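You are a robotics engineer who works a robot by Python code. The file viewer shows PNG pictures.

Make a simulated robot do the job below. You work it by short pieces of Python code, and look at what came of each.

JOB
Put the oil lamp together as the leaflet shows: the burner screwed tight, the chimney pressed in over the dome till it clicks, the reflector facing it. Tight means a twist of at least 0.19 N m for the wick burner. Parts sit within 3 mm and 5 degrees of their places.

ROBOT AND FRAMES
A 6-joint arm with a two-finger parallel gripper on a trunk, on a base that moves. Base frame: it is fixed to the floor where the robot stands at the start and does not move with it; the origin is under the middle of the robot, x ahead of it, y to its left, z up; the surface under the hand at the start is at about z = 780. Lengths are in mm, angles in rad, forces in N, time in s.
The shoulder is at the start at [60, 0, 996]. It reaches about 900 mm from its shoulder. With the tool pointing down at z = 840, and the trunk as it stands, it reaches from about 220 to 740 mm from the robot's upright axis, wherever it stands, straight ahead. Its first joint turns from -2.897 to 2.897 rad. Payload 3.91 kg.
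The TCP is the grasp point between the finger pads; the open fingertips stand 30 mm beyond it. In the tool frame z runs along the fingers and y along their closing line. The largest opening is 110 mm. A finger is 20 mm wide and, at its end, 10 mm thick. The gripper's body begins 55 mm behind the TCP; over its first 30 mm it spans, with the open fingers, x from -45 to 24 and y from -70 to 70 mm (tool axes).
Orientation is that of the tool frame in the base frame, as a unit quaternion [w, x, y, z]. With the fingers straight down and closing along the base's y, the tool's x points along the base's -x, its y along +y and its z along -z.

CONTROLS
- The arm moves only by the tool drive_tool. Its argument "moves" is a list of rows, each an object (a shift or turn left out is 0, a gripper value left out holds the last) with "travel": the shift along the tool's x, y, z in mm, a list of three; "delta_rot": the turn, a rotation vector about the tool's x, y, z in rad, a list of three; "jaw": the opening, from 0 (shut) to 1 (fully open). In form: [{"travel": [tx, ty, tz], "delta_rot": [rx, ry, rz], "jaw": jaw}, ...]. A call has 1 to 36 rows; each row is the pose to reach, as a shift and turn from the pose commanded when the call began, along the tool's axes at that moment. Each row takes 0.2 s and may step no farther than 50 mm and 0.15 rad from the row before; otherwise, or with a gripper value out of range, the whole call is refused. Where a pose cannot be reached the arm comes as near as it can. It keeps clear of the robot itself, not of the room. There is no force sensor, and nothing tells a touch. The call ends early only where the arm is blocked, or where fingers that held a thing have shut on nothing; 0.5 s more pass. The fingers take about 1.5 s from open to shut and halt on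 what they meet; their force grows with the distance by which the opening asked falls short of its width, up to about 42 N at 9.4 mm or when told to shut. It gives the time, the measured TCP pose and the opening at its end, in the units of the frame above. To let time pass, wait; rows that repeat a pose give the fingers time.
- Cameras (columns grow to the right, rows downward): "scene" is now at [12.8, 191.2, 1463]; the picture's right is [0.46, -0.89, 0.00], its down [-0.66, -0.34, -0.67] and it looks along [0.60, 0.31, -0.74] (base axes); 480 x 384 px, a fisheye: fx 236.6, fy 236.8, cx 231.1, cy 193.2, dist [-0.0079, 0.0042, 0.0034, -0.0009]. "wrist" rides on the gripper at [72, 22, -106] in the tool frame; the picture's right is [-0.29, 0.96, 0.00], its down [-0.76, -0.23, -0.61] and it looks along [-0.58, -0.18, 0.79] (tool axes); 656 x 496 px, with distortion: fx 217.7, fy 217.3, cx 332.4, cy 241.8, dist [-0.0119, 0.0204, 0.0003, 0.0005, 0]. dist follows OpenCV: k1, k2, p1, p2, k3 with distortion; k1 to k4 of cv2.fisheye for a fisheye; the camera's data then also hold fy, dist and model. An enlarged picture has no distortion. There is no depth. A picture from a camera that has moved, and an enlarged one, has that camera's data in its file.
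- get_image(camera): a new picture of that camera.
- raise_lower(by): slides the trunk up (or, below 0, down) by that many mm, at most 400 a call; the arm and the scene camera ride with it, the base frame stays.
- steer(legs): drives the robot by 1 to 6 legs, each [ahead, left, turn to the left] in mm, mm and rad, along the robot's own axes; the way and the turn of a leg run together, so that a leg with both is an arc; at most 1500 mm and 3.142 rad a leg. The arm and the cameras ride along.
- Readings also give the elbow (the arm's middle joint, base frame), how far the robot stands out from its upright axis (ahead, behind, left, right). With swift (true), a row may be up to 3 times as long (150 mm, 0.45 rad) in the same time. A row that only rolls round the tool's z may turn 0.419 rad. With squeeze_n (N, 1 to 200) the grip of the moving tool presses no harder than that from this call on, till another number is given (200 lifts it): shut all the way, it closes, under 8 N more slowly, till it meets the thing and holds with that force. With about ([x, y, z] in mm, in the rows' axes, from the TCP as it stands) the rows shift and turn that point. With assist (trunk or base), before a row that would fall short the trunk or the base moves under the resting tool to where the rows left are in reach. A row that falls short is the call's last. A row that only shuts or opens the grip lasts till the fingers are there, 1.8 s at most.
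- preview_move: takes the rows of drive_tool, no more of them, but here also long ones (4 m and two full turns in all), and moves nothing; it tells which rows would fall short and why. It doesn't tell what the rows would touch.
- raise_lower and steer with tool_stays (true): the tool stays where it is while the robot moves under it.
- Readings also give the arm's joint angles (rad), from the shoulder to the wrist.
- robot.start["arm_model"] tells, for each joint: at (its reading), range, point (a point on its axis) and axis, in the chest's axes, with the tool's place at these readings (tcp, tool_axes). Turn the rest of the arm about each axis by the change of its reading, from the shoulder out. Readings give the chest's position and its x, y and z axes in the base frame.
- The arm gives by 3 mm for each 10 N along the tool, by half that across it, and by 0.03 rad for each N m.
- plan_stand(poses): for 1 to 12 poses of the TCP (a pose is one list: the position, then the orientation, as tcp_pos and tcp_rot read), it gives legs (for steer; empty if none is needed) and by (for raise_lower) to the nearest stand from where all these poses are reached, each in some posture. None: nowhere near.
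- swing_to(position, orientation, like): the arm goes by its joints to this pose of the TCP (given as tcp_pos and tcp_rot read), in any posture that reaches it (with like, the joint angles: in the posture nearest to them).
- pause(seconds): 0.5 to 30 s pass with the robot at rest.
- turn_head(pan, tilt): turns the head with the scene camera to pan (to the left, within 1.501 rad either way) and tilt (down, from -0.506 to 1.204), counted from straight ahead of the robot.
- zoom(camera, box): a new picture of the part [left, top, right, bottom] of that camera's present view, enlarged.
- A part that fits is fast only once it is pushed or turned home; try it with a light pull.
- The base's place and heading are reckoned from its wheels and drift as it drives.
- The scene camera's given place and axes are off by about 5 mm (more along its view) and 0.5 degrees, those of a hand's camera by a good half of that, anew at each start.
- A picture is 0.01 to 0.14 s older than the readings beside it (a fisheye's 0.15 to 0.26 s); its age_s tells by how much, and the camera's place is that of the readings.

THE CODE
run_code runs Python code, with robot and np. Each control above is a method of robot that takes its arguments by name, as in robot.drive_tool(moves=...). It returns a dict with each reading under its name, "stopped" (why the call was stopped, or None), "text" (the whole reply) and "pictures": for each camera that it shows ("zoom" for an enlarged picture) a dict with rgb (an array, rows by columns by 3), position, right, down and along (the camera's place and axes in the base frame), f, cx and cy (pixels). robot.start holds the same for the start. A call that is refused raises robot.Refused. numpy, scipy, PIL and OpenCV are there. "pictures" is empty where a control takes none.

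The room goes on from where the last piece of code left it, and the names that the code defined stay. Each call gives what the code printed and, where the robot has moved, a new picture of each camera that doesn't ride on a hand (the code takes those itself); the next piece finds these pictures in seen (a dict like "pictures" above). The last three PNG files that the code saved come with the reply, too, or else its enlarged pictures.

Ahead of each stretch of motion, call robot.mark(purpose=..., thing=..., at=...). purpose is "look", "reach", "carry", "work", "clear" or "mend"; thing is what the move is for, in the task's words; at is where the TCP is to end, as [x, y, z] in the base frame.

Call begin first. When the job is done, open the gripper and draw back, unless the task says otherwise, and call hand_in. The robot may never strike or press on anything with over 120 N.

Request:
begin()

```text
The code runs in /workdir/runs/start0.
t: 0.0
tcp_pos: [391.0, 166.0, 1141.6]
tcp_rot: [-0.001, 0.0, 1.0, 0.0]
grip_width: 109.9
joint angles: [-0.463, 0.169, 0.0, 1.351, 0.0, 1.621, 0.463]
elbow: [88.5, 11.3, 1359.7]
trunk travel left (down, up): [-436.0, 154.0]
robot x, y, heading: [1.2, -0.1, -0.001]
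stands out: [442.0, 296.0, 296.0, 296.0]
chest position: [-0.3, 0.6, 996.5]
chest axes: [[1.0, 0.0, -0.0003], [0.0, 1.0, -0.0007], [0.0003, 0.0007, 1.0]]
head pan, tilt: [0.476, 0.831]
at 0 s; pictures: scene
```

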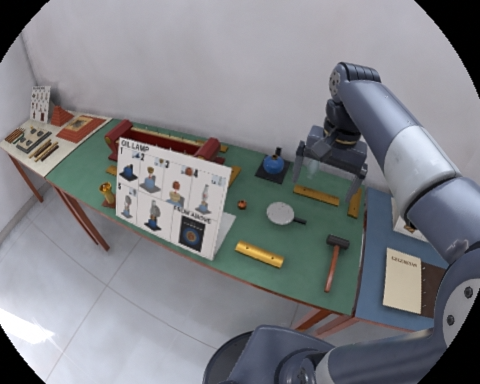

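```python
from PIL import Image
import cv2, json
print(robot.start.keys())
print(robot.start['arm_model'])
def save(p,name):
    Image.fromarray(p['rgb']).save(name)
r=robot.zoom(camera='scene',box=[105,130,245,265])
print(r['text'])
p=r['pictures']['zoom']; print({k:v for k,v in p.items() if k!='rgb'}, p['rgb'].shape)
save(p,'a.png')
r=robot.zoom(camera='scene',box=[225,135,345,245]); save(r['pictures']['zoom'],'b.png')
r=robot.get_image(camera='wrist'); save(r['pictures']['wrist'],'c.png')
p=r['pictures']['wrist']; print({k:v for k,v in p.items() if k!='rgb'}, p['rgb'].shape)
```

```text
dict_keys(['stopped', 'text', 't', 'tcp_pos', 'tcp_rot', 'grip_width', 'joint angles', 'elbow', 'trunk travel left (down, up)', 'robot x, y, heading', 'stands out', 'chest position', 'chest axes', 'head pan, tilt', 'pictures', 'arm_model'])
{'at': [-0.46321, 0.1693, 0.0, 1.35106, 0.0, 1.62124, 0.46304], 'range': [[-2.86234, 2.86234], [-1.46608, 2.05949], [0.0, 0.0], [0.03491, 2.6529], [-2.86234, 2.86234], [-2.00713, 2.00713], [-3.00197, 3.00197]], 'point': [[59.8, -0.6, -165.5], [59.7, -0.7, 0.2], [76.1, 7.4, 107.8], [88.0, 13.2, 364.0], [185.4, 61.8, 339.6], [389.6, 163.8, 351.3], [389.6, 163.8, 281.3]], 'axis': [[0.0003, 0.0007, -1.0], [-0.4468, 0.8947, 0.0005], [0.0, 0.0, 0.0], [-0.4468, 0.8947, 0.0005], [0.8935, 0.4461, 0.0511], [-0.4467, 0.8947, 0.0005], [0.0004, 0.0007, -1.0]], 'slides': [False, False, False, False, False, False, False], 'tcp': [389.7, 163.9, 146.3], 'tool_axes': [[-1.0, 0.0, -0.0004], [0.0, 1.0, 0.0007], [0.0004, 0.0007, -1.0]]}
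3.01 times; it has an f, cx and cy of its own
{'position': array([  12.8,  191.2, 1463. ]), 'right': array([ 4.583e-01, -8.888e-01,  5.000e-04]), 'down': array([-0.6569, -0.3392, -0.6734]), 'along': array([ 0.5987,  0.3083, -0.7393]), 'f': 712.2, 'cx': 436.6, 'cy': 224.0, 'age_s': 0.252} (480, 480, 3)
{'position': array([ 317.9,  187.5, 1247.2]), 'right': array([0.2899, 0.9571, 0.    ]), 'down': array([ 0.761 , -0.2304,  0.6064]), 'along': array([ 0.5803, -0.1757, -0.7952]), 'f': 217.7, 'cx': 332.4, 'cy': 241.8, 'fy': 217.3, 'dist': array([-0.0119,  0.0204,  0.0003,  0.0005,  0.    ]), 'model': 'radial', 'age_s': 0.112} (496, 656, 3)
at 0 s; pictures: a.png, b.png, c.png
```

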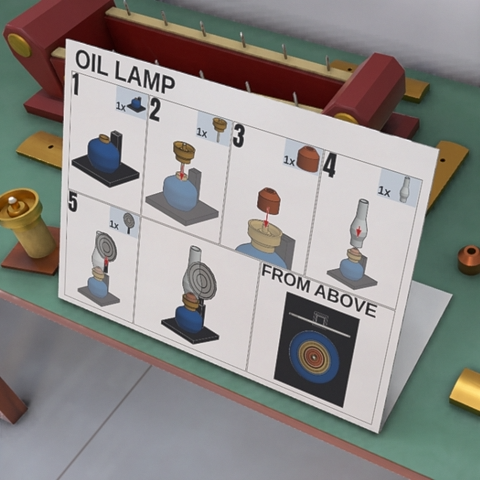

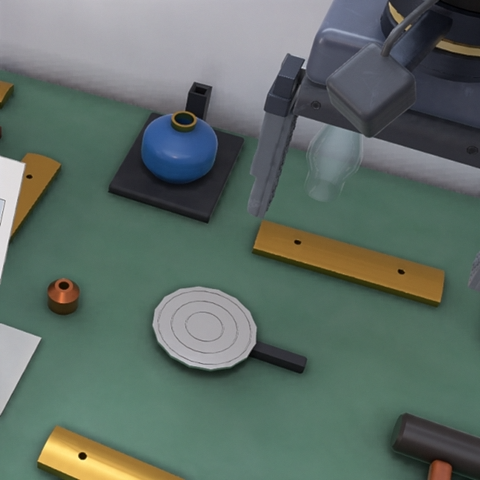

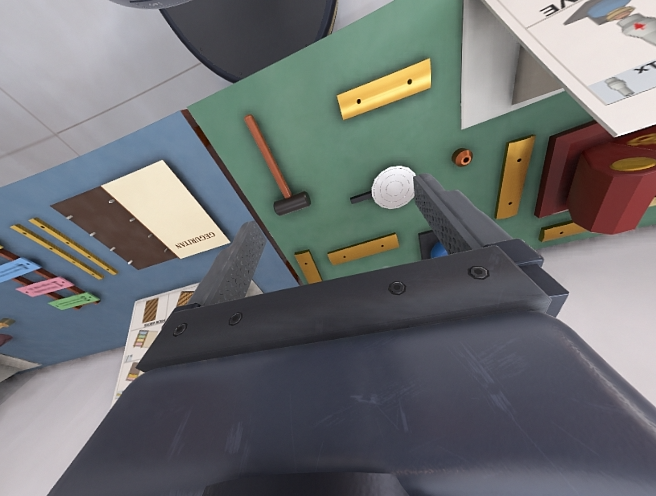

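```python
Z={}
def zoom(box,name,cam='scene',big=None):
    r=robot.zoom(camera=cam,box=box); p=r['pictures']['zoom']; Z[name]=p
    im=Image.fromarray(p['rgb'])
    if big: im=im.resize((im.width*big,im.height*big),Image.BICUBIC)
    im.save(name+'.png'); return p
zoom([112,140,172,200],'a',big=2);zoom([162,155,228,221],'b',big=2);zoom([110,180,174,244],'c',big=2)
```

```text
at 0 s; pictures: a.png, b.png, c.png
```

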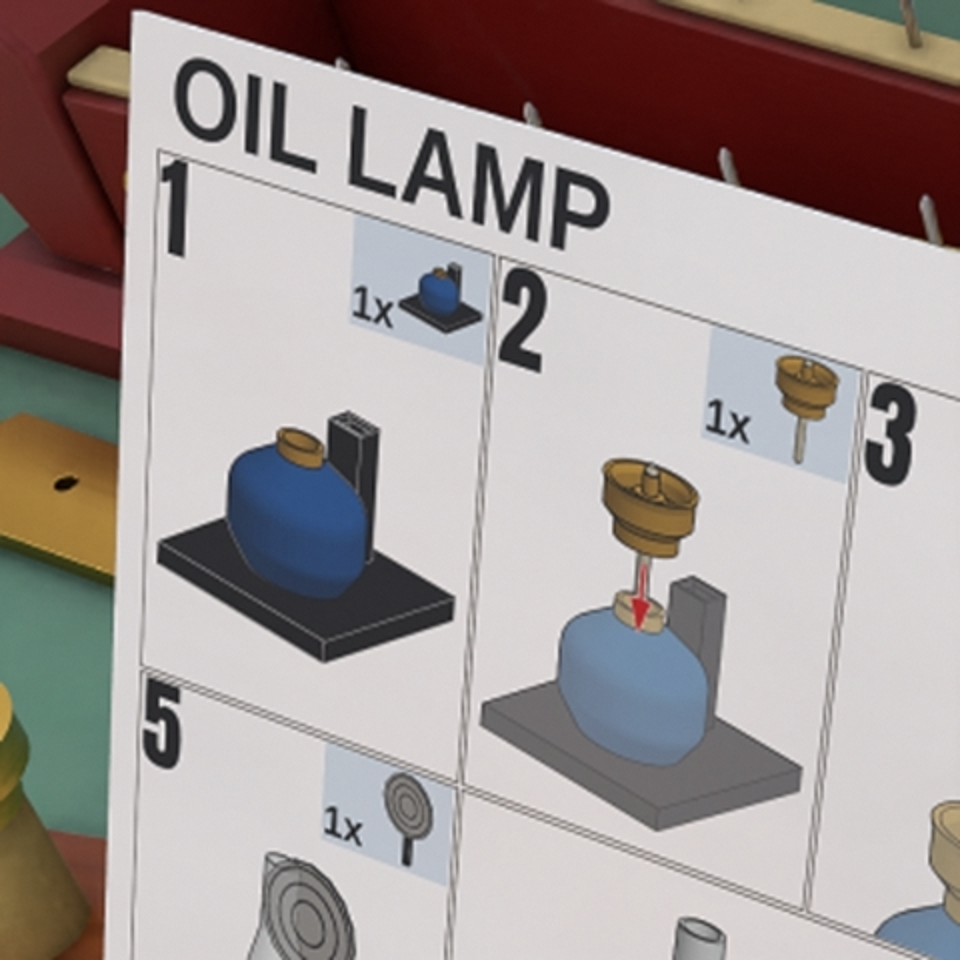

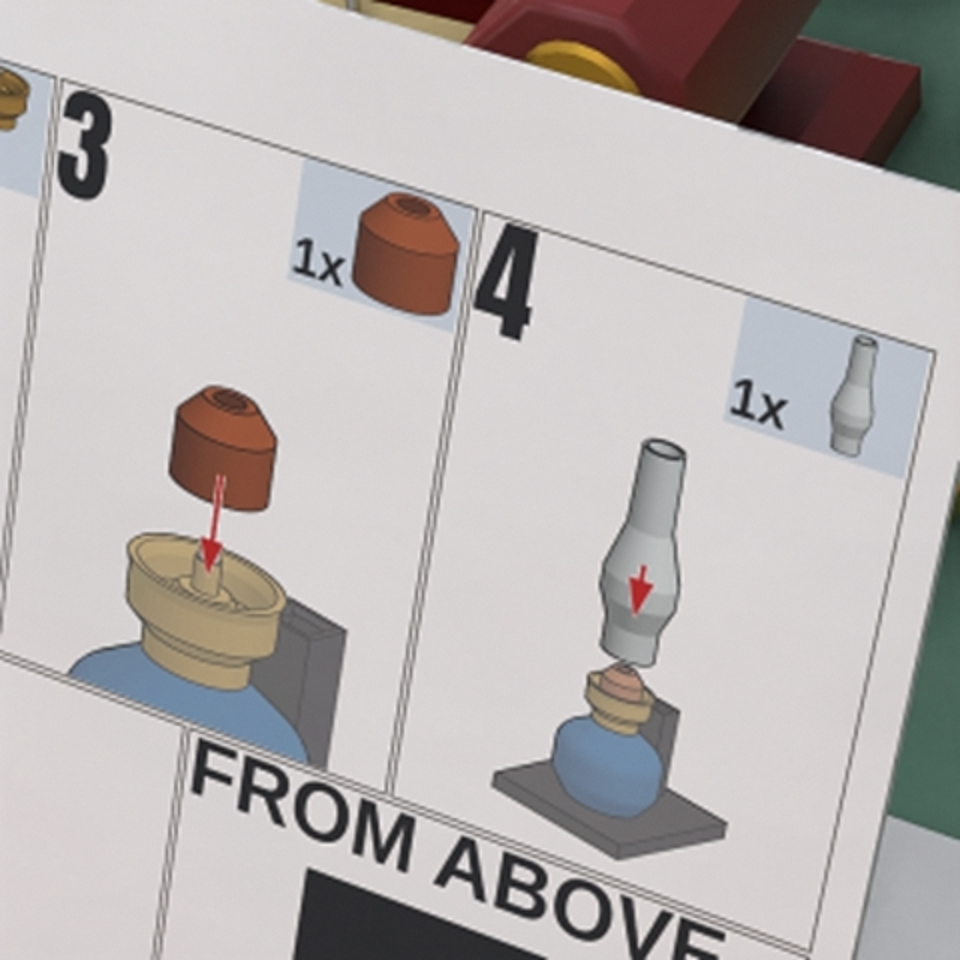

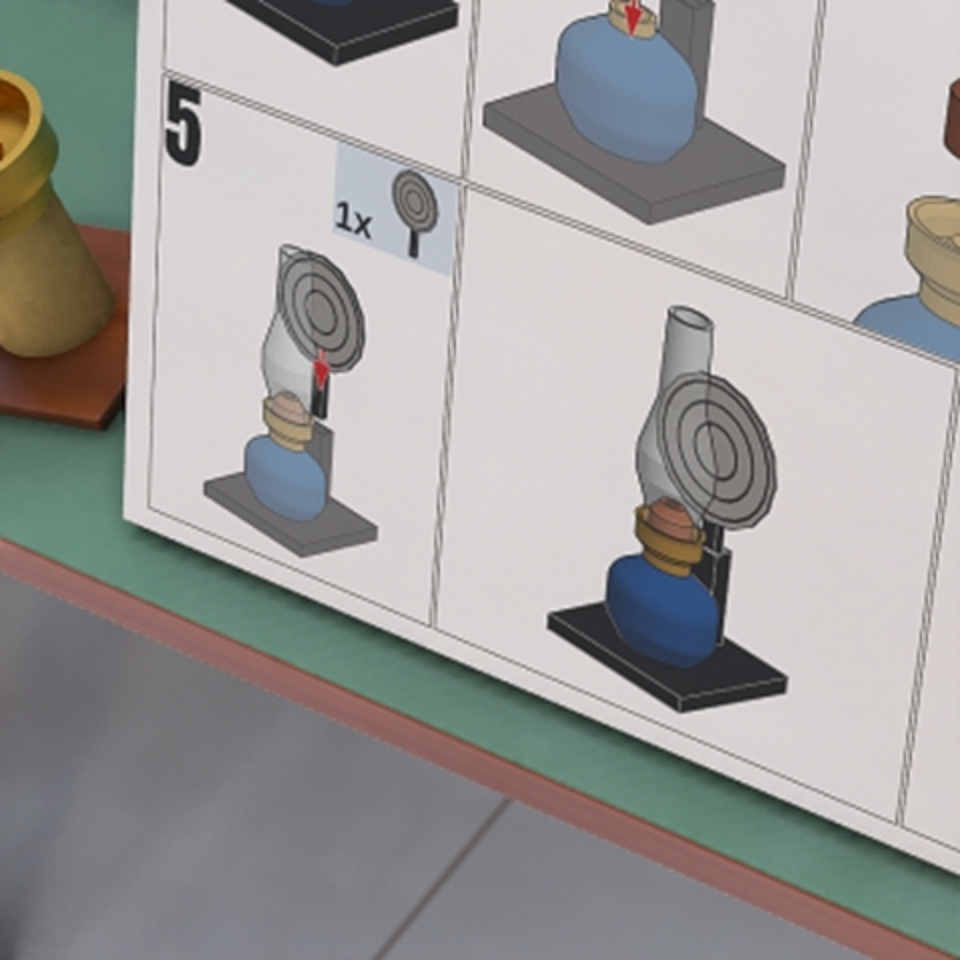

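```python
zoom([165,203,221,259],'a',big=2);zoom([85,170,135,220],'burner0',big=2);zoom([248,138,298,188],'font0',big=2)
```

```text
at 0 s; pictures: a.png, burner0.png, font0.png
```

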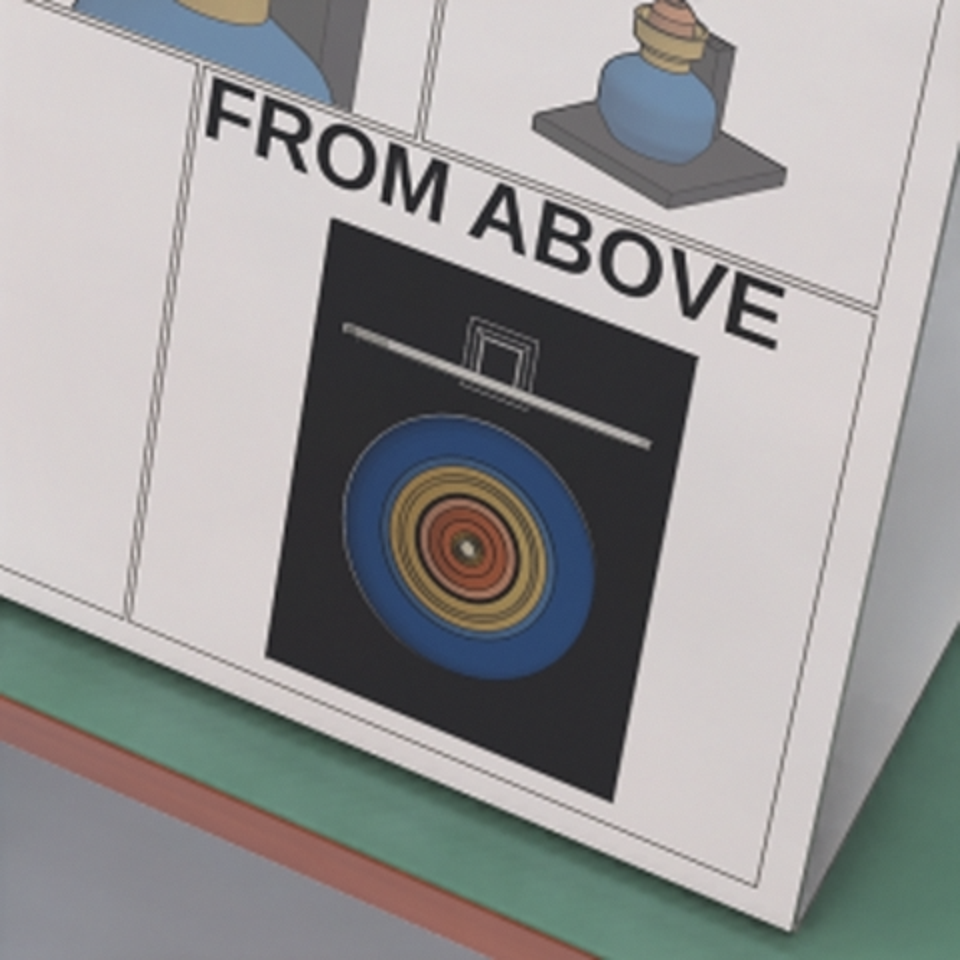

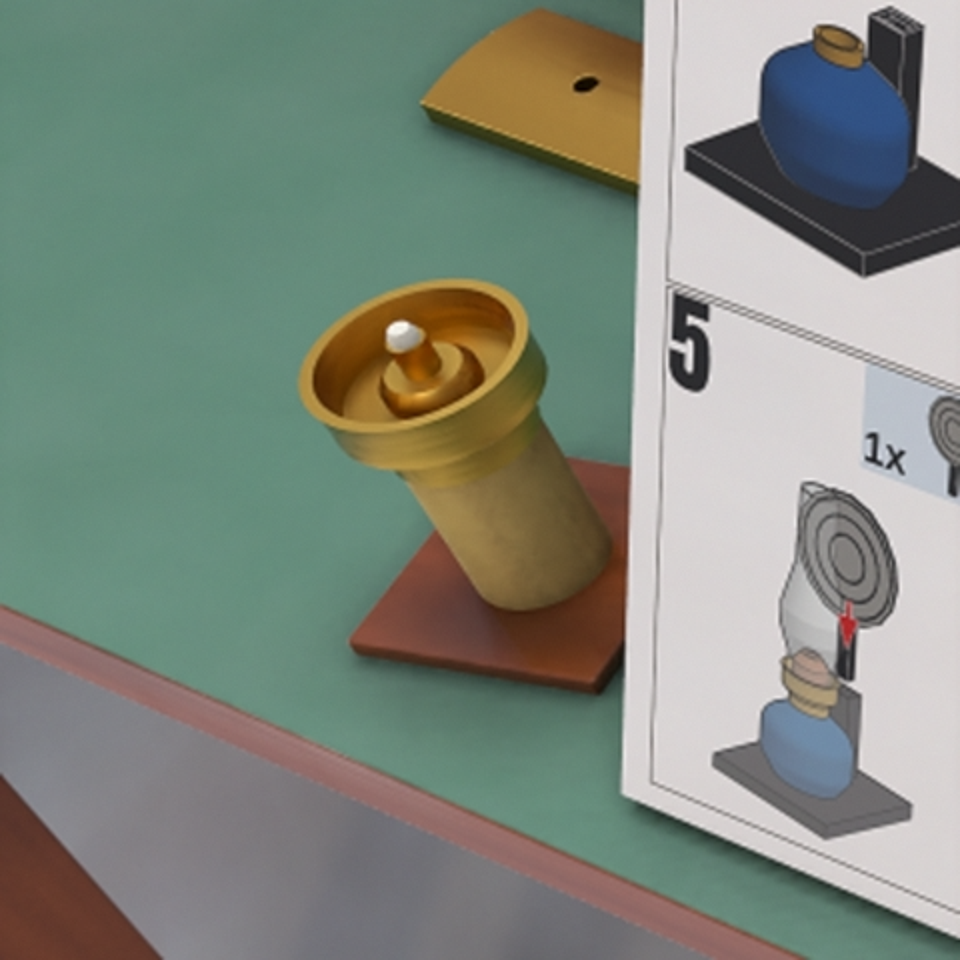

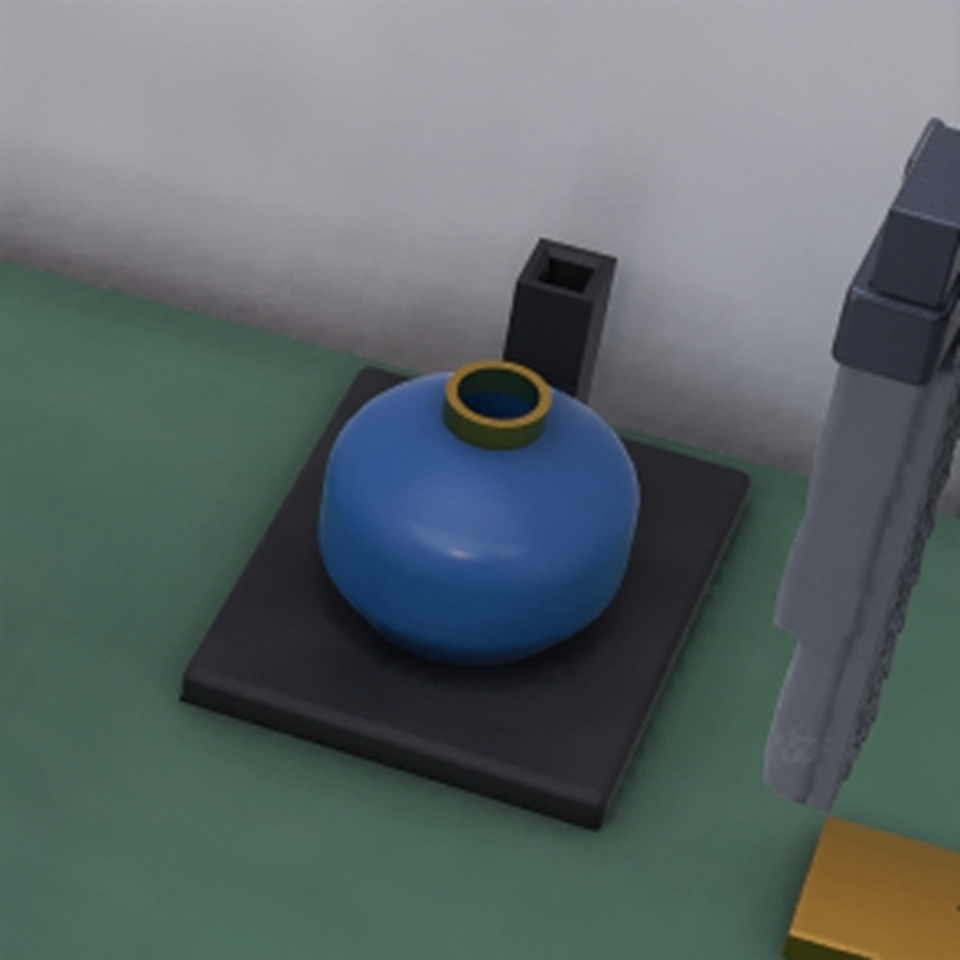

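```python
from scipy.spatial.transform import Rotation as Rot
np.set_printoptions(precision=3,suppress=True)
def ray(p,u,v):
    if 'dist' in p and p.get('model') is not None:
        K=np.array([[p['f'],0,p['cx']],[0,p.get('fy',p['f']),p['cy']],[0,0,1.]])
        pt=np.array([[[u,v]]],float)
        if 'fish' in p['model']: x,y=cv2.fisheye.undistortPoints(pt,K,np.array(p['dist'],float))[0,0]
        else: x,y=cv2.undistortPointsIter(pt,K,np.array(p['dist'],float),None,None,(3,100,1e-9))[0,0]
    else: x=(u-p['cx'])/p['f']; y=(v-p['cy'])/p.get('fy',p['f'])
    d=np.array(p['right'])*x+np.array(p['down'])*y+np.array(p['along'])
    return np.array(p['position'],float),d/np.linalg.norm(d)
def onz(p,u,v,z,s=1):
    o,d=ray(p,(u+.5)/s-.5,(v+.5)/s-.5); return o+d*(z-o[2])/d[2]
def proj(p,X):
    X=np.atleast_2d(np.array(X,float))-p['position']
    c=np.stack([X@p['right'],X@p['down'],X@p['along']],1)
    K=np.array([[p['f'],0,p['cx']],[0,p.get('fy',p['f']),p['cy']],[0,0,1.]])
    if 'dist' in p and p.get('model') is not None:
        if 'fish' in p['model']: return cv2.fisheye.projectPoints(c[None],np.zeros(3),np.zeros(3),K,np.array(p['dist'],float))[0][0]
        return cv2.projectPoints(c,np.zeros(3),np.zeros(3),K,np.array(p['dist'],float))[0][:,0]
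    return np.stack([c[:,0]/c[:,2]*K[0,0]+K[0,2],c[:,1]/c[:,2]*K[1,1]+K[1,2]],1)
def tri(rays):
    A=np.zeros((3,3));b=np.zeros(3)
    for o,d in rays:
        M=np.eye(3)-np.outer(d,d);A+=M;b+=M@o
    X=np.linalg.solve(A,b)
    return X,[np.linalg.norm(np.cross(X-o,d)) for o,d in rays]
S0=robot.start['pictures']['scene']; print({k:v for k,v in S0.items() if k!='rgb'})
W0=robot.get_image(camera='wrist')['pictures']['wrist']
p=Z['font0'];print({k:v for k,v in p.items() if k!='rgb'})
for uv in [(180,700),(598,829)]: print('base bottom',onz(p,*uv,780,2))
for uv in [(185,678),(606,797),(750,476),(366,367)]: print('base top',onz(p,*uv,792,2))
for z in (840,850,860,870,880): print(z,'neck',onz(p,498,394,z,2),'socket',onz(p,566,268,z,2))
p=Z['burner0']
for uv in [(351,657),(600,695),(623,795)]: print('holder',onz(p,*uv,780,2))
for z in (786,): print('holder foot',onz(p,540,553,z,2))
for z in (850,860,870,880,890): print(z,onz(p,415,356,z,2))
for n,uv in dict(leafL=(116,218),leafR=(213,260),leafback=(236,215),dome=(242,207),refl=(280,213),chim=(314,176),edge1=(45,177),edge2=(355,316),edge3=(366,187),edge4=(112,118)).items(): print(n,onz(S0,*uv,780))
zoom([222,185,262,225],'dome0',big=2);zoom([260,188,312,240],'refl0',big=2);zoom([292,140,342,190],'chim0',big=2)
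```

```text
{'position': array([  12.8,  191.2, 1463. ]), 'right': array([ 0.458, -0.889,  0.001]), 'down': array([-0.657, -0.339, -0.673]), 'along': array([ 0.599,  0.308, -0.739]), 'f': 236.6, 'cx': 231.1, 'cy': 193.2, 'fy': 236.8, 'dist': array([-0.008,  0.004,  0.003, -0.001]), 'model': 'fisheye', 'age_s': 0.252}
{'position': array([  12.8,  191.2, 1463. ]), 'right': array([ 0.458, -0.889,  0.001]), 'down': array([-0.657, -0.339, -0.673]), 'along': array([ 0.599,  0.308, -0.739]), 'f': 1790.6, 'cx': -89.8, 'cy': 478.3, 'age_s': 0.252}
base bottom [696.699 431.942 780.   ]
base bottom [702.048 313.042 780.   ]
base top [693.3   429.961 792.   ]
base top [702.209 312.906 792.   ]
base top [846.344 318.716 792.   ]
base top [842.335 435.678 792.   ]
840 neck [788.588 381.634 840.   ] socket [851.263 383.987 840.   ]
850 neck [776.135 378.577 850.   ] socket [837.805 380.893 850.   ]
860 neck [763.683 375.521 860.   ] socket [824.346 377.798 860.   ]
870 neck [751.23  372.464 870.   ] socket [810.888 374.704 870.   ]
880 neck [738.778 369.407 880.   ] socket [797.429 371.609 880.   ]
holder [255.736 917.88  780.   ]
holder [276.368 850.572 780.   ]
holder [255.987 820.587 780.   ]
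holder foot [301.248 896.109 786.   ]
850 [306.515 909.403 850.   ]
860 [301.724 897.687 860.   ]
870 [296.932 885.971 870.   ]
880 [292.141 874.254 880.   ]
890 [287.349 862.538 890.   ]
leafL [246.62  812.035 780.   ]
leafR [284.295 395.56  780.   ]
leafback [479.422 411.501 780.   ]
dome [522.903 408.287 780.   ]
refl [560.917 270.583 780.   ]
chim [823.509 199.452 780.   ]
edge1 [ 207.511 1429.869  780.   ]
edge2 [289.496 -91.488 780.   ]
edge3 [879.768 -49.277 780.   ]
edge4 [ 803.096 1488.68   780.   ]
at 0 s; pictures: dome0.png, refl0.png, chim0.png
```

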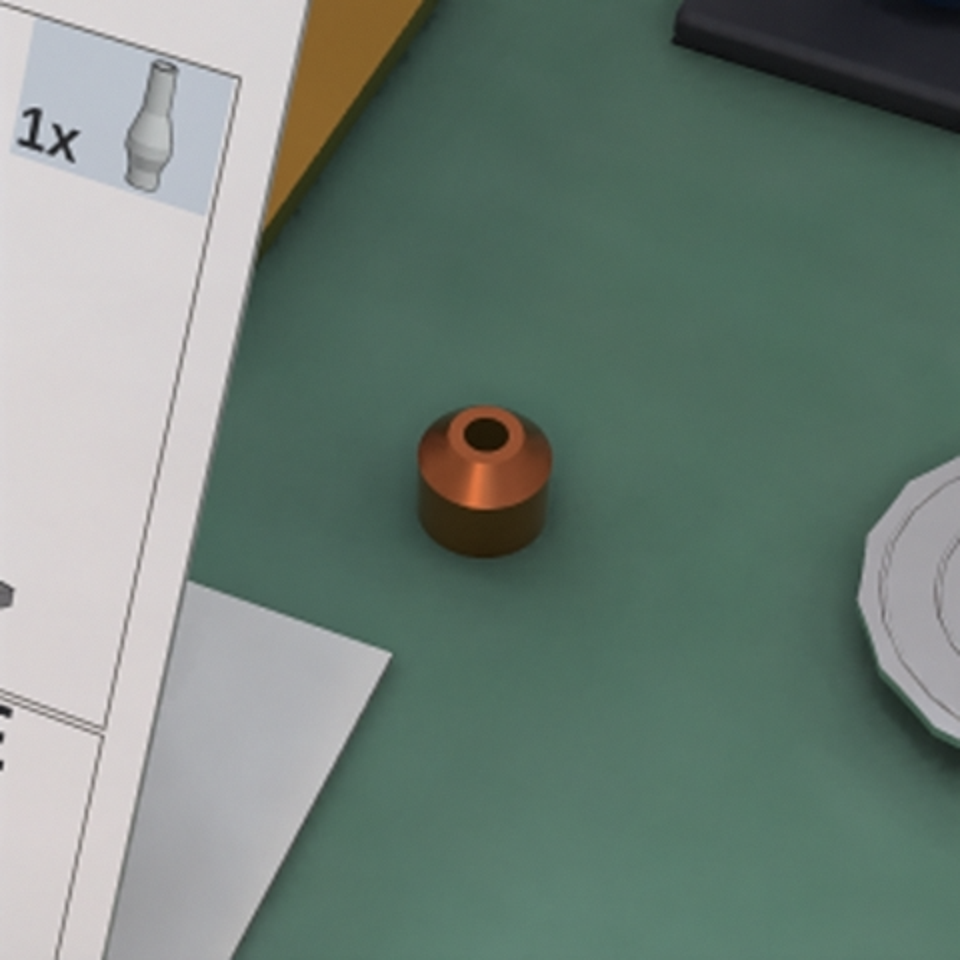

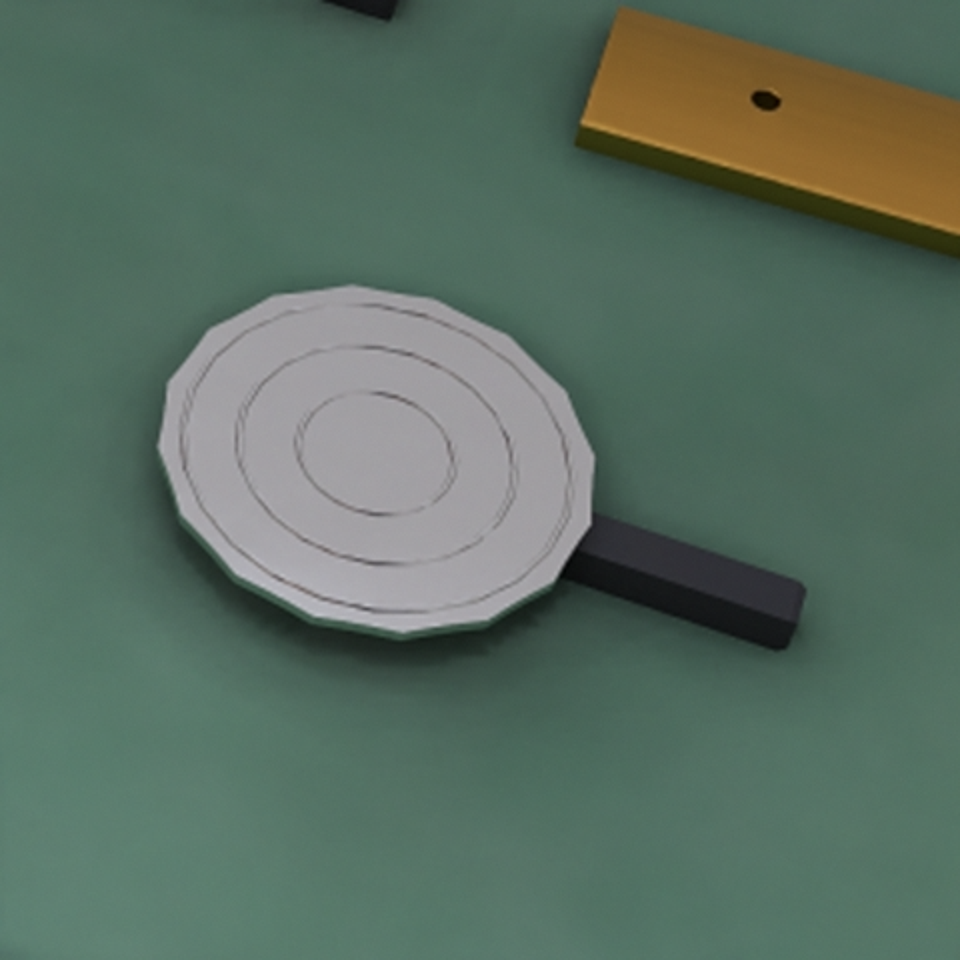

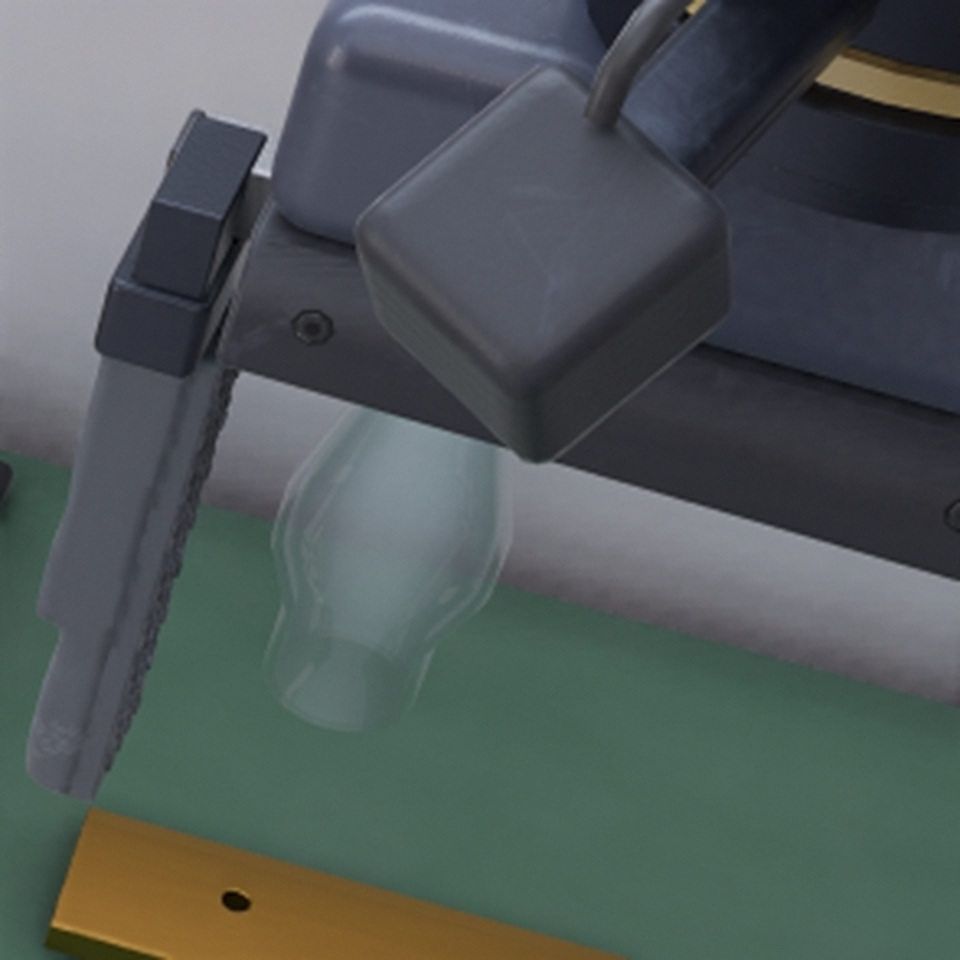

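```python
zoom([190,264,370,384],'a',big=2);zoom([100,0,420,160],'b',cam='wrist',big=2)
Image.fromarray(S0['rgb']).resize((1440,1152),Image.BICUBIC).save('c.png')
print(tri([ray(S0,232,168),ray(W0,616,136)]))
print(tri([ray(Z['dome0'],391/2,654/2),ray(W0,461.5,129)]))
print(tri([ray(Z['dome0'],486/2,434/2),ray(W0,465,158)]))
print(tri([ray(Z['refl0'],376/2,453/2),ray(W0,394,188)]))
print(tri([ray(Z['refl0'],766/2,100/2),ray(W0,382,246)]))
```

```text
(array([ 431.265,  403.584, 1043.249]), [np.float64(2.671201789173328), np.float64(2.671201789173303)])
(array([467.758, 402.794, 785.826]), [np.float64(2.891453772741855), np.float64(2.8914537727419467)])
(array([515.844, 401.31 , 813.408]), [np.float64(4.59575576551445), np.float64(4.595755765514544)])
(array([540.365, 262.112, 804.971]), [np.float64(3.303954041353794), np.float64(3.3039540413538777)])
(array([687.66 , 211.79 , 809.515]), [np.float64(3.092836612560137), np.float64(3.092836612560167)])
at 0 s; pictures: a.png, b.png, c.png
```

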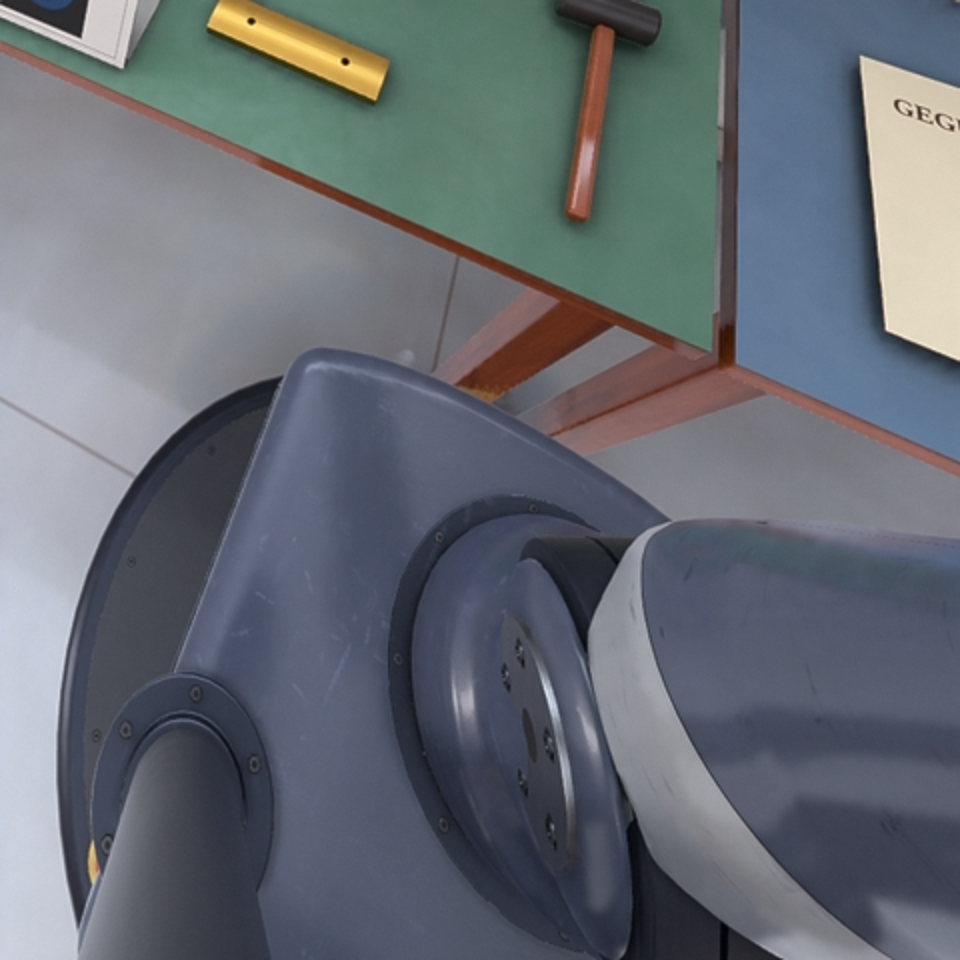

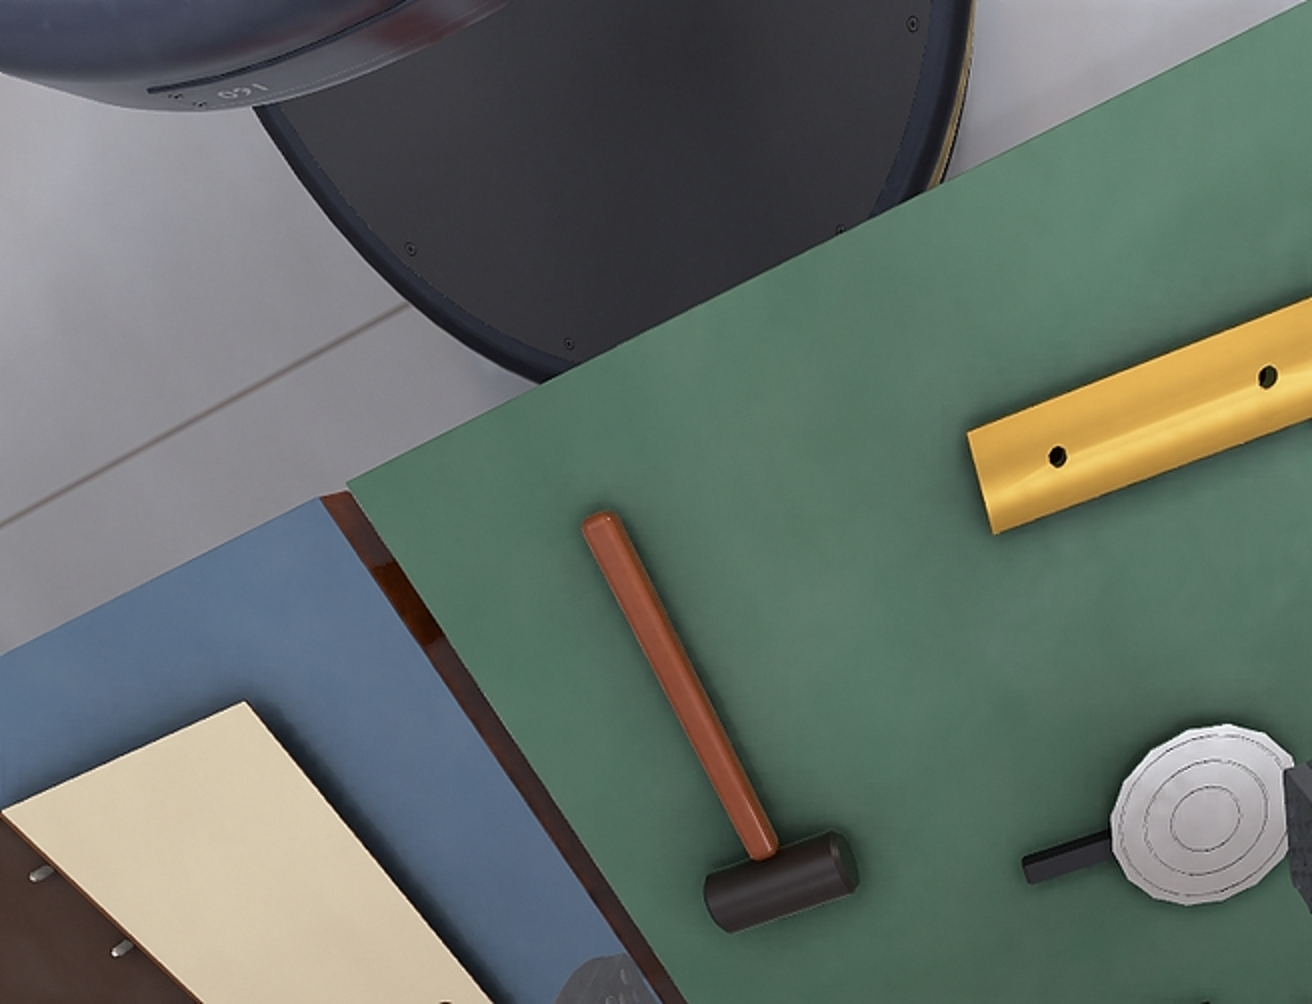

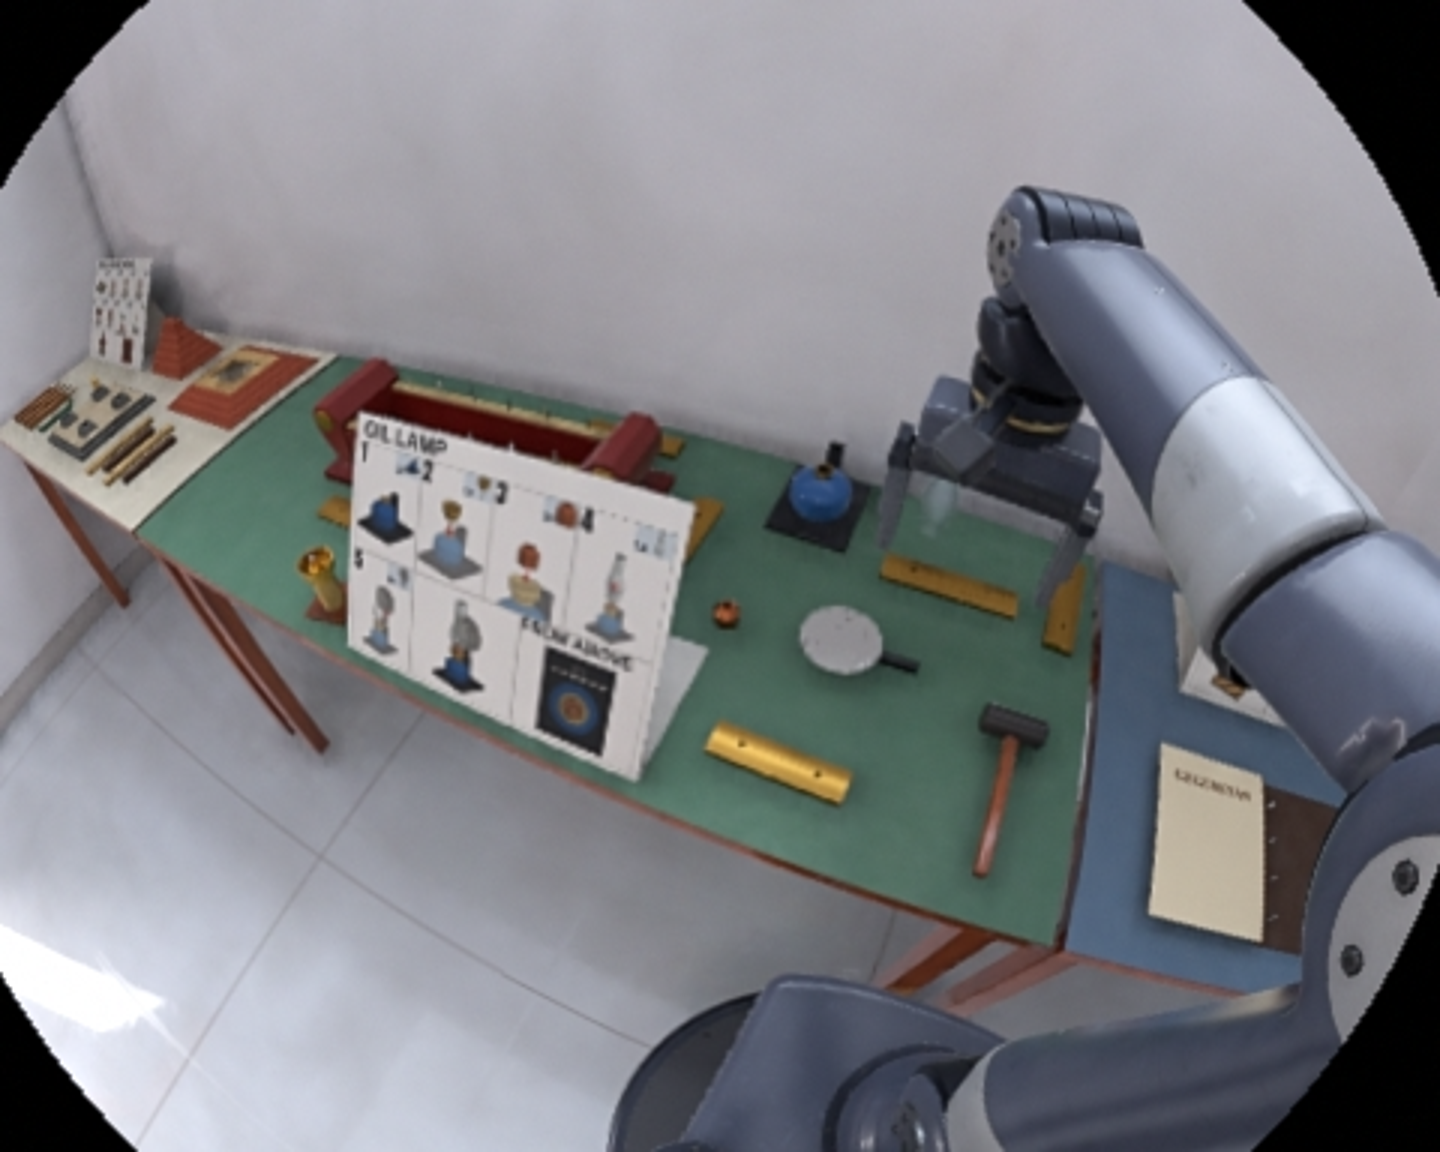

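```python
p=Z['a']
for z in (780,831):
  for uv in [(305,352),(420,372),(550,435),(665,517),(178,668)]: print('deck',z,onz(p,*uv,z,2))
for uv in [(0,42),(350,196),(712,352)]: print('edge',onz(p,*uv,780,2))
for uv in [(348,484),(800,252),(1300,4)]: print('edge w',onz(Z['b'],*uv,780,2))
for z in (0,300,600):
    print('leg',z,onz(p,432,370,z,2),onz(p,530,290,z,2),onz(p,612,326,z,2))
print('left leg foot',onz(S0,322,752,0,3))
print('leaf top left',onz(S0,360,413,1040,3),'top right',onz(S0,696,504,1040,3))
def q_of(R):
    x,y,z,w=Rot.from_matrix(R).as_quat(); return [float(w),float(x),float(y),float(z)]
def R_of(q): return Rot.from_quat([q[1],q[2],q[3],q[0]]).as_matrix()
RD=np.diag([-1.,1,-1])
def Rz(a): return Rot.from_rotvec([0,0,a]).as_matrix()
def down(yaw): return Rz(yaw)@RD
print(robot.plan_stand(poses=[[765,375,880]+q_of(RD),[765,375,1090]+q_of(RD),[820,200,930]+q_of(RD),[520,405,812]+q_of(RD)]))
print(robot.plan_stand(poses=[[300,895,865]+q_of(down(-1.57))]))
AM=robot.start['arm_model']
def fk(q,chest,heading=0):
    R=np.eye(3);t=np.zeros(3);pts=[]
    for i in range(7):
        a=np.array(AM['axis'][i]);P=np.array(AM['point'][i])
        pts.append(R@P+t)
        if i==2: continue
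        Ri=Rot.from_rotvec(a/np.linalg.norm(a)*(q[i]-AM['at'][i])).as_matrix()
        t=t+R@(P-Ri@P);R=R@Ri
    H=Rz(heading)
    return H@(R@AM['tcp']+t)+chest,H@R@np.array(AM['tool_axes']).T,[H@x+chest for x in pts]
from scipy.optimize import least_squares
def ik(P,R,chest,q0,heading=0):
    idx=[0,1,3,4,5,6];rg=np.array(AM['range'])[idx]
    def full(x): q=np.zeros(7);q[idx]=x;return q
    def f(x):
        p,r,_=fk(full(x),np.array(chest),heading);return np.r_[p-P,300*Rot.from_matrix(r@R.T).as_rotvec()]
    s=least_squares(f,np.clip(np.array(q0)[idx],rg[:,0]+1e-3,rg[:,1]-1e-3),bounds=(rg[:,0],rg[:,1]))
    return full(s.x),np.linalg.norm(s.fun)
q0=robot.start['joint angles']
for ch in ([70,250,1100],[0,550,1100]):
  for P,R in [([765,375,880],RD),([765,375,1090],RD),([820,200,930],RD),([820,200,1080],RD),([520,405,812],RD),([300,895,865],down(-1.57)),([300,895,865],down(0))]:
    q,e=ik(np.array(P),R,ch,q0);print(ch,P,q,round(e,1),'elbow',fk(q,np.array(ch))[2][3])
```

```text
deck 780 [157.144 176.665 780.   ]
deck 780 [182.447 101.779 780.   ]
deck 780 [187.516  14.993 780.   ]
deck 780 [177.938 -57.63  780.   ]
deck 780 [-21.081 182.526 780.   ]
deck 831 [146.366 177.75  831.   ]
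deck 831 [169.779 108.456 831.   ]
deck 831 [174.47   28.151 831.   ]
deck 831 [165.607 -39.05  831.   ]
deck 831 [-18.551 183.174 831.   ]
edge [252.955 506.675 780.   ]
edge [270.823 185.023 780.   ]
edge [287.454 -75.996 780.   ]
edge w [284.787 -80.59  780.   ]
edge w [270.898 140.859 780.   ]
edge w [260.956 331.985 780.   ]
leg 0 [386.751 -15.36    0.   ] [ 560.594 -120.964    0.   ] [ 568.013 -242.718    0.   ]
leg 300 [310.07   26.997 300.   ] [448.265 -56.952 300.   ] [ 454.162 -153.74   300.   ]
leg 600 [233.388  69.354 600.   ] [335.935   7.06  600.   ] [340.311 -64.761 600.   ]
left leg foot [ 246.5   1368.507    0.   ]
leaf top left [ 411.471  836.479 1040.   ] top right [ 438.667  408.847 1040.   ]
{'stopped': None, 'text': 'legs: [[225.0, 300.0, 0.0]]\nby: -100.0', 'legs': [[225.0, 300.0, 0.0]], 'by': -100.0, 'pictures': {}}
{'stopped': None, 'text': 'legs: [[75.0, 375.0, 0.0]]\nby: 100.0', 'legs': [[75.0, 375.0, 0.0]], 'by': 100.0, 'pictures': {}}
[70, 250, 1100] [765, 375, 880] [-0.195  1.296  0.     0.624 -0.001  1.222  0.196] 0.0 elbow [ 465.284  315.632 1228.003]
[70, 250, 1100] [765, 375, 1090] [-0.196  1.098  0.     0.378 -0.001  1.666  0.195] 0.0 elbow [ 434.084  309.479 1292.759]
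[70, 250, 1100] [820, 200, 930] [ 0.071  1.444  0.     0.16  -0.001  1.538 -0.071] 0.0 elbow [ 486.007  223.832 1176.035]
[70, 250, 1100] [820, 200, 1080] [ 0.071  1.292  0.     0.035 -0.001  1.788 -0.071] 14.6 elbow [ 470.384  224.962 1229.413]
[70, 250, 1100] [520, 405, 812] [-0.38   0.985  0.     1.661 -0.001  0.497  0.38 ] 0.0 elbow [ 395.795  355.323 1326.692]
[70, 250, 1100] [300, 895, 865] [-1.313  1.4    0.     0.454  0.     1.289  2.883] 0.0 elbow [ 219.794  591.002 1192.064]
[70, 250, 1100] [300, 895, 865] [-1.313  1.399  0.     0.454  0.     1.289  1.313] 0.0 elbow [ 219.774  590.982 1192.157]
[0, 550, 1100] [765, 375, 880] [ 0.242  1.576  0.     0.035 -0.001  1.488 -0.242] 23.0 elbow [ 413.151  461.946 1128.433]
[0, 550, 1100] [765, 375, 1090] [ 0.242  1.287  0.     0.035 -0.001  1.737 -0.242] 44.4 elbow [ 390.752  467.48  1230.832]
[0, 550, 1100] [820, 200, 930] [ 0.431  1.516  0.     0.035 -0.001  1.377 -0.431] 114.6 elbow [ 388.431  398.271 1150.011]
[0, 550, 1100] [820, 200, 1080] [ 0.43   1.331  0.     0.035 -0.001  1.53  -0.431] 130.8 elbow [ 374.468  404.685 1215.794]
[0, 550, 1100] [520, 405, 812] [ 0.304  1.064  0.     1.43  -0.001  0.647 -0.303] 0.0 elbow [ 349.373  458.31  1303.089]
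[0, 550, 1100] [300, 895, 865] [-0.964  0.851  0.     1.683 -0.     0.608  2.534] 0.0 elbow [ 204.488  757.574 1362.863]
[0, 550, 1100] [300, 895, 865] [-0.964  0.851  0.     1.684 -0.     0.608  0.964] 0.0 elbow [ 204.472  757.555 1362.886]
at 0 s; pictures: scene
```

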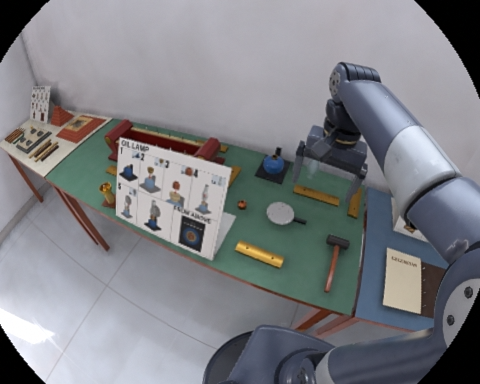

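```python
p=Z['a']
ring=[(388,650),(400,580),(435,522),(480,498),(520,494),(560,503),(597,530),(398,750),(432,840),(500,920),(560,948)]
def circ(P):
    A=np.c_[2*P[:,:2],np.ones(len(P))];s=np.linalg.lstsq(A,(P[:,:2]**2).sum(1),rcond=None)[0];r=np.sqrt(s[2]+s[0]**2+s[1]**2)
    return s[:2],r,np.std(np.linalg.norm(P[:,:2]-s[:2],axis=1))
for z in (700,750,780,800,831,860): print(z,circ(np.array([onz(p,*uv,z,2) for uv in ring])))
for uv in [(200,112),(330,88),(430,45),(500,6),(100,102),(0,72)]:
    print([onz(Z['b'],*uv,z,2) for z in (700,831,1000)])
r=robot.get_image(camera='wrist');print(r.keys());print(r['text'])
OBS=[]
def snap(cam,box=None,name=None,big=1):
    r=robot.get_image(camera=cam) if box is None else robot.zoom(camera=cam,box=[int(round(b)) for b in box])
    p=dict(r['pictures'][cam if box is None else 'zoom']);p['cam']=cam;p['state']=dict((k,v) for k,v in ST.items() if k not in('pictures','arm_model'))
    OBS.append(p)
    if name:
        Z[name]=p
        if big:
            im=Image.fromarray(p['rgb']);im.resize((int(im.width*big),int(im.height*big)),Image.BICUBIC).save(name+'.png')
    return p
def look(cam,X,half,name=None,big=2):
    f=robot.get_image(camera=cam)['pictures'][cam];u,v=proj(f,X)[0];H,W=f['rgb'].shape[:2]
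    hx=half*(656/496 if cam=='wrist' else 1)
    u=np.clip(u,hx,W-hx);v=np.clip(v,half,H-half)
    return snap(cam,[u-hx,v-half,u+hx,v+half],name,big)
ST=robot.start
for n,X in dict(dome=[520,405,795],refl=[545,250,790],slat=[350,240,785],slat2=[715,165,785],ham=[430,25,790],font=[765,375,840],corner=[287,-78,780]).items():
    look('scene',X,28,'s0_'+n,0);look('wrist',X,42,'w0_'+n,0)
snap('scene',[285,100,385,200],'s0_grip',2)
snap('wrist',[430,0,656,170],'w0_leaf',1.5)
snap('wrist',[170,130,570,400],'w0_fing',2)
```

```text
700 (array([ 70.273, -31.002]), np.float64(100.09177591067244), np.float64(0.9924289245899357))
750 (array([ 66.507, -16.441]), np.float64(93.53268181428727), np.float64(0.9273942637387323))
780 (array([64.247, -7.704]), np.float64(89.59722535646024), np.float64(0.8883734672280029))
800 (array([62.741, -1.88 ]), np.float64(86.97358771790996), np.float64(0.8623596028875103))
831 (array([60.406,  7.148]), np.float64(82.90694937815786), np.float64(0.8220381131597411))
860 (array([58.221, 15.594]), np.float64(79.10267480226112), np.float64(0.7843180098660198))
[array([146.658, -95.091, 700.   ]), array([187.653, -27.438, 831.   ]), array([ 240.541,   59.838, 1000.   ])]
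[array([156.788, -37.014, 700.   ]), array([195.358,  16.735, 831.   ]), array([ 245.117,   86.075, 1000.   ])]
[array([158.421,  11.157, 700.   ]), array([196.6  ,  53.373, 831.   ]), array([ 245.855,  107.836, 1000.   ])]
[array([157.407,  45.171, 700.   ]), array([195.829,  79.245, 831.   ]), array([ 245.396,  123.202, 1000.   ])]
[array([ 131.9  , -133.481,  700.   ]), array([176.429, -56.638, 831.   ]), array([ 233.874,   42.495, 1000.   ])]
[array([ 112.763, -166.242,  700.   ]), array([161.873, -81.556, 831.   ]), array([ 225.229,   27.696, 1000.   ])]
dict_keys(['stopped', 'text', 'taken', 'pictures'])
taken
at 0 s; pictures: s0_grip.png, w0_leaf.png, w0_fing.png
```

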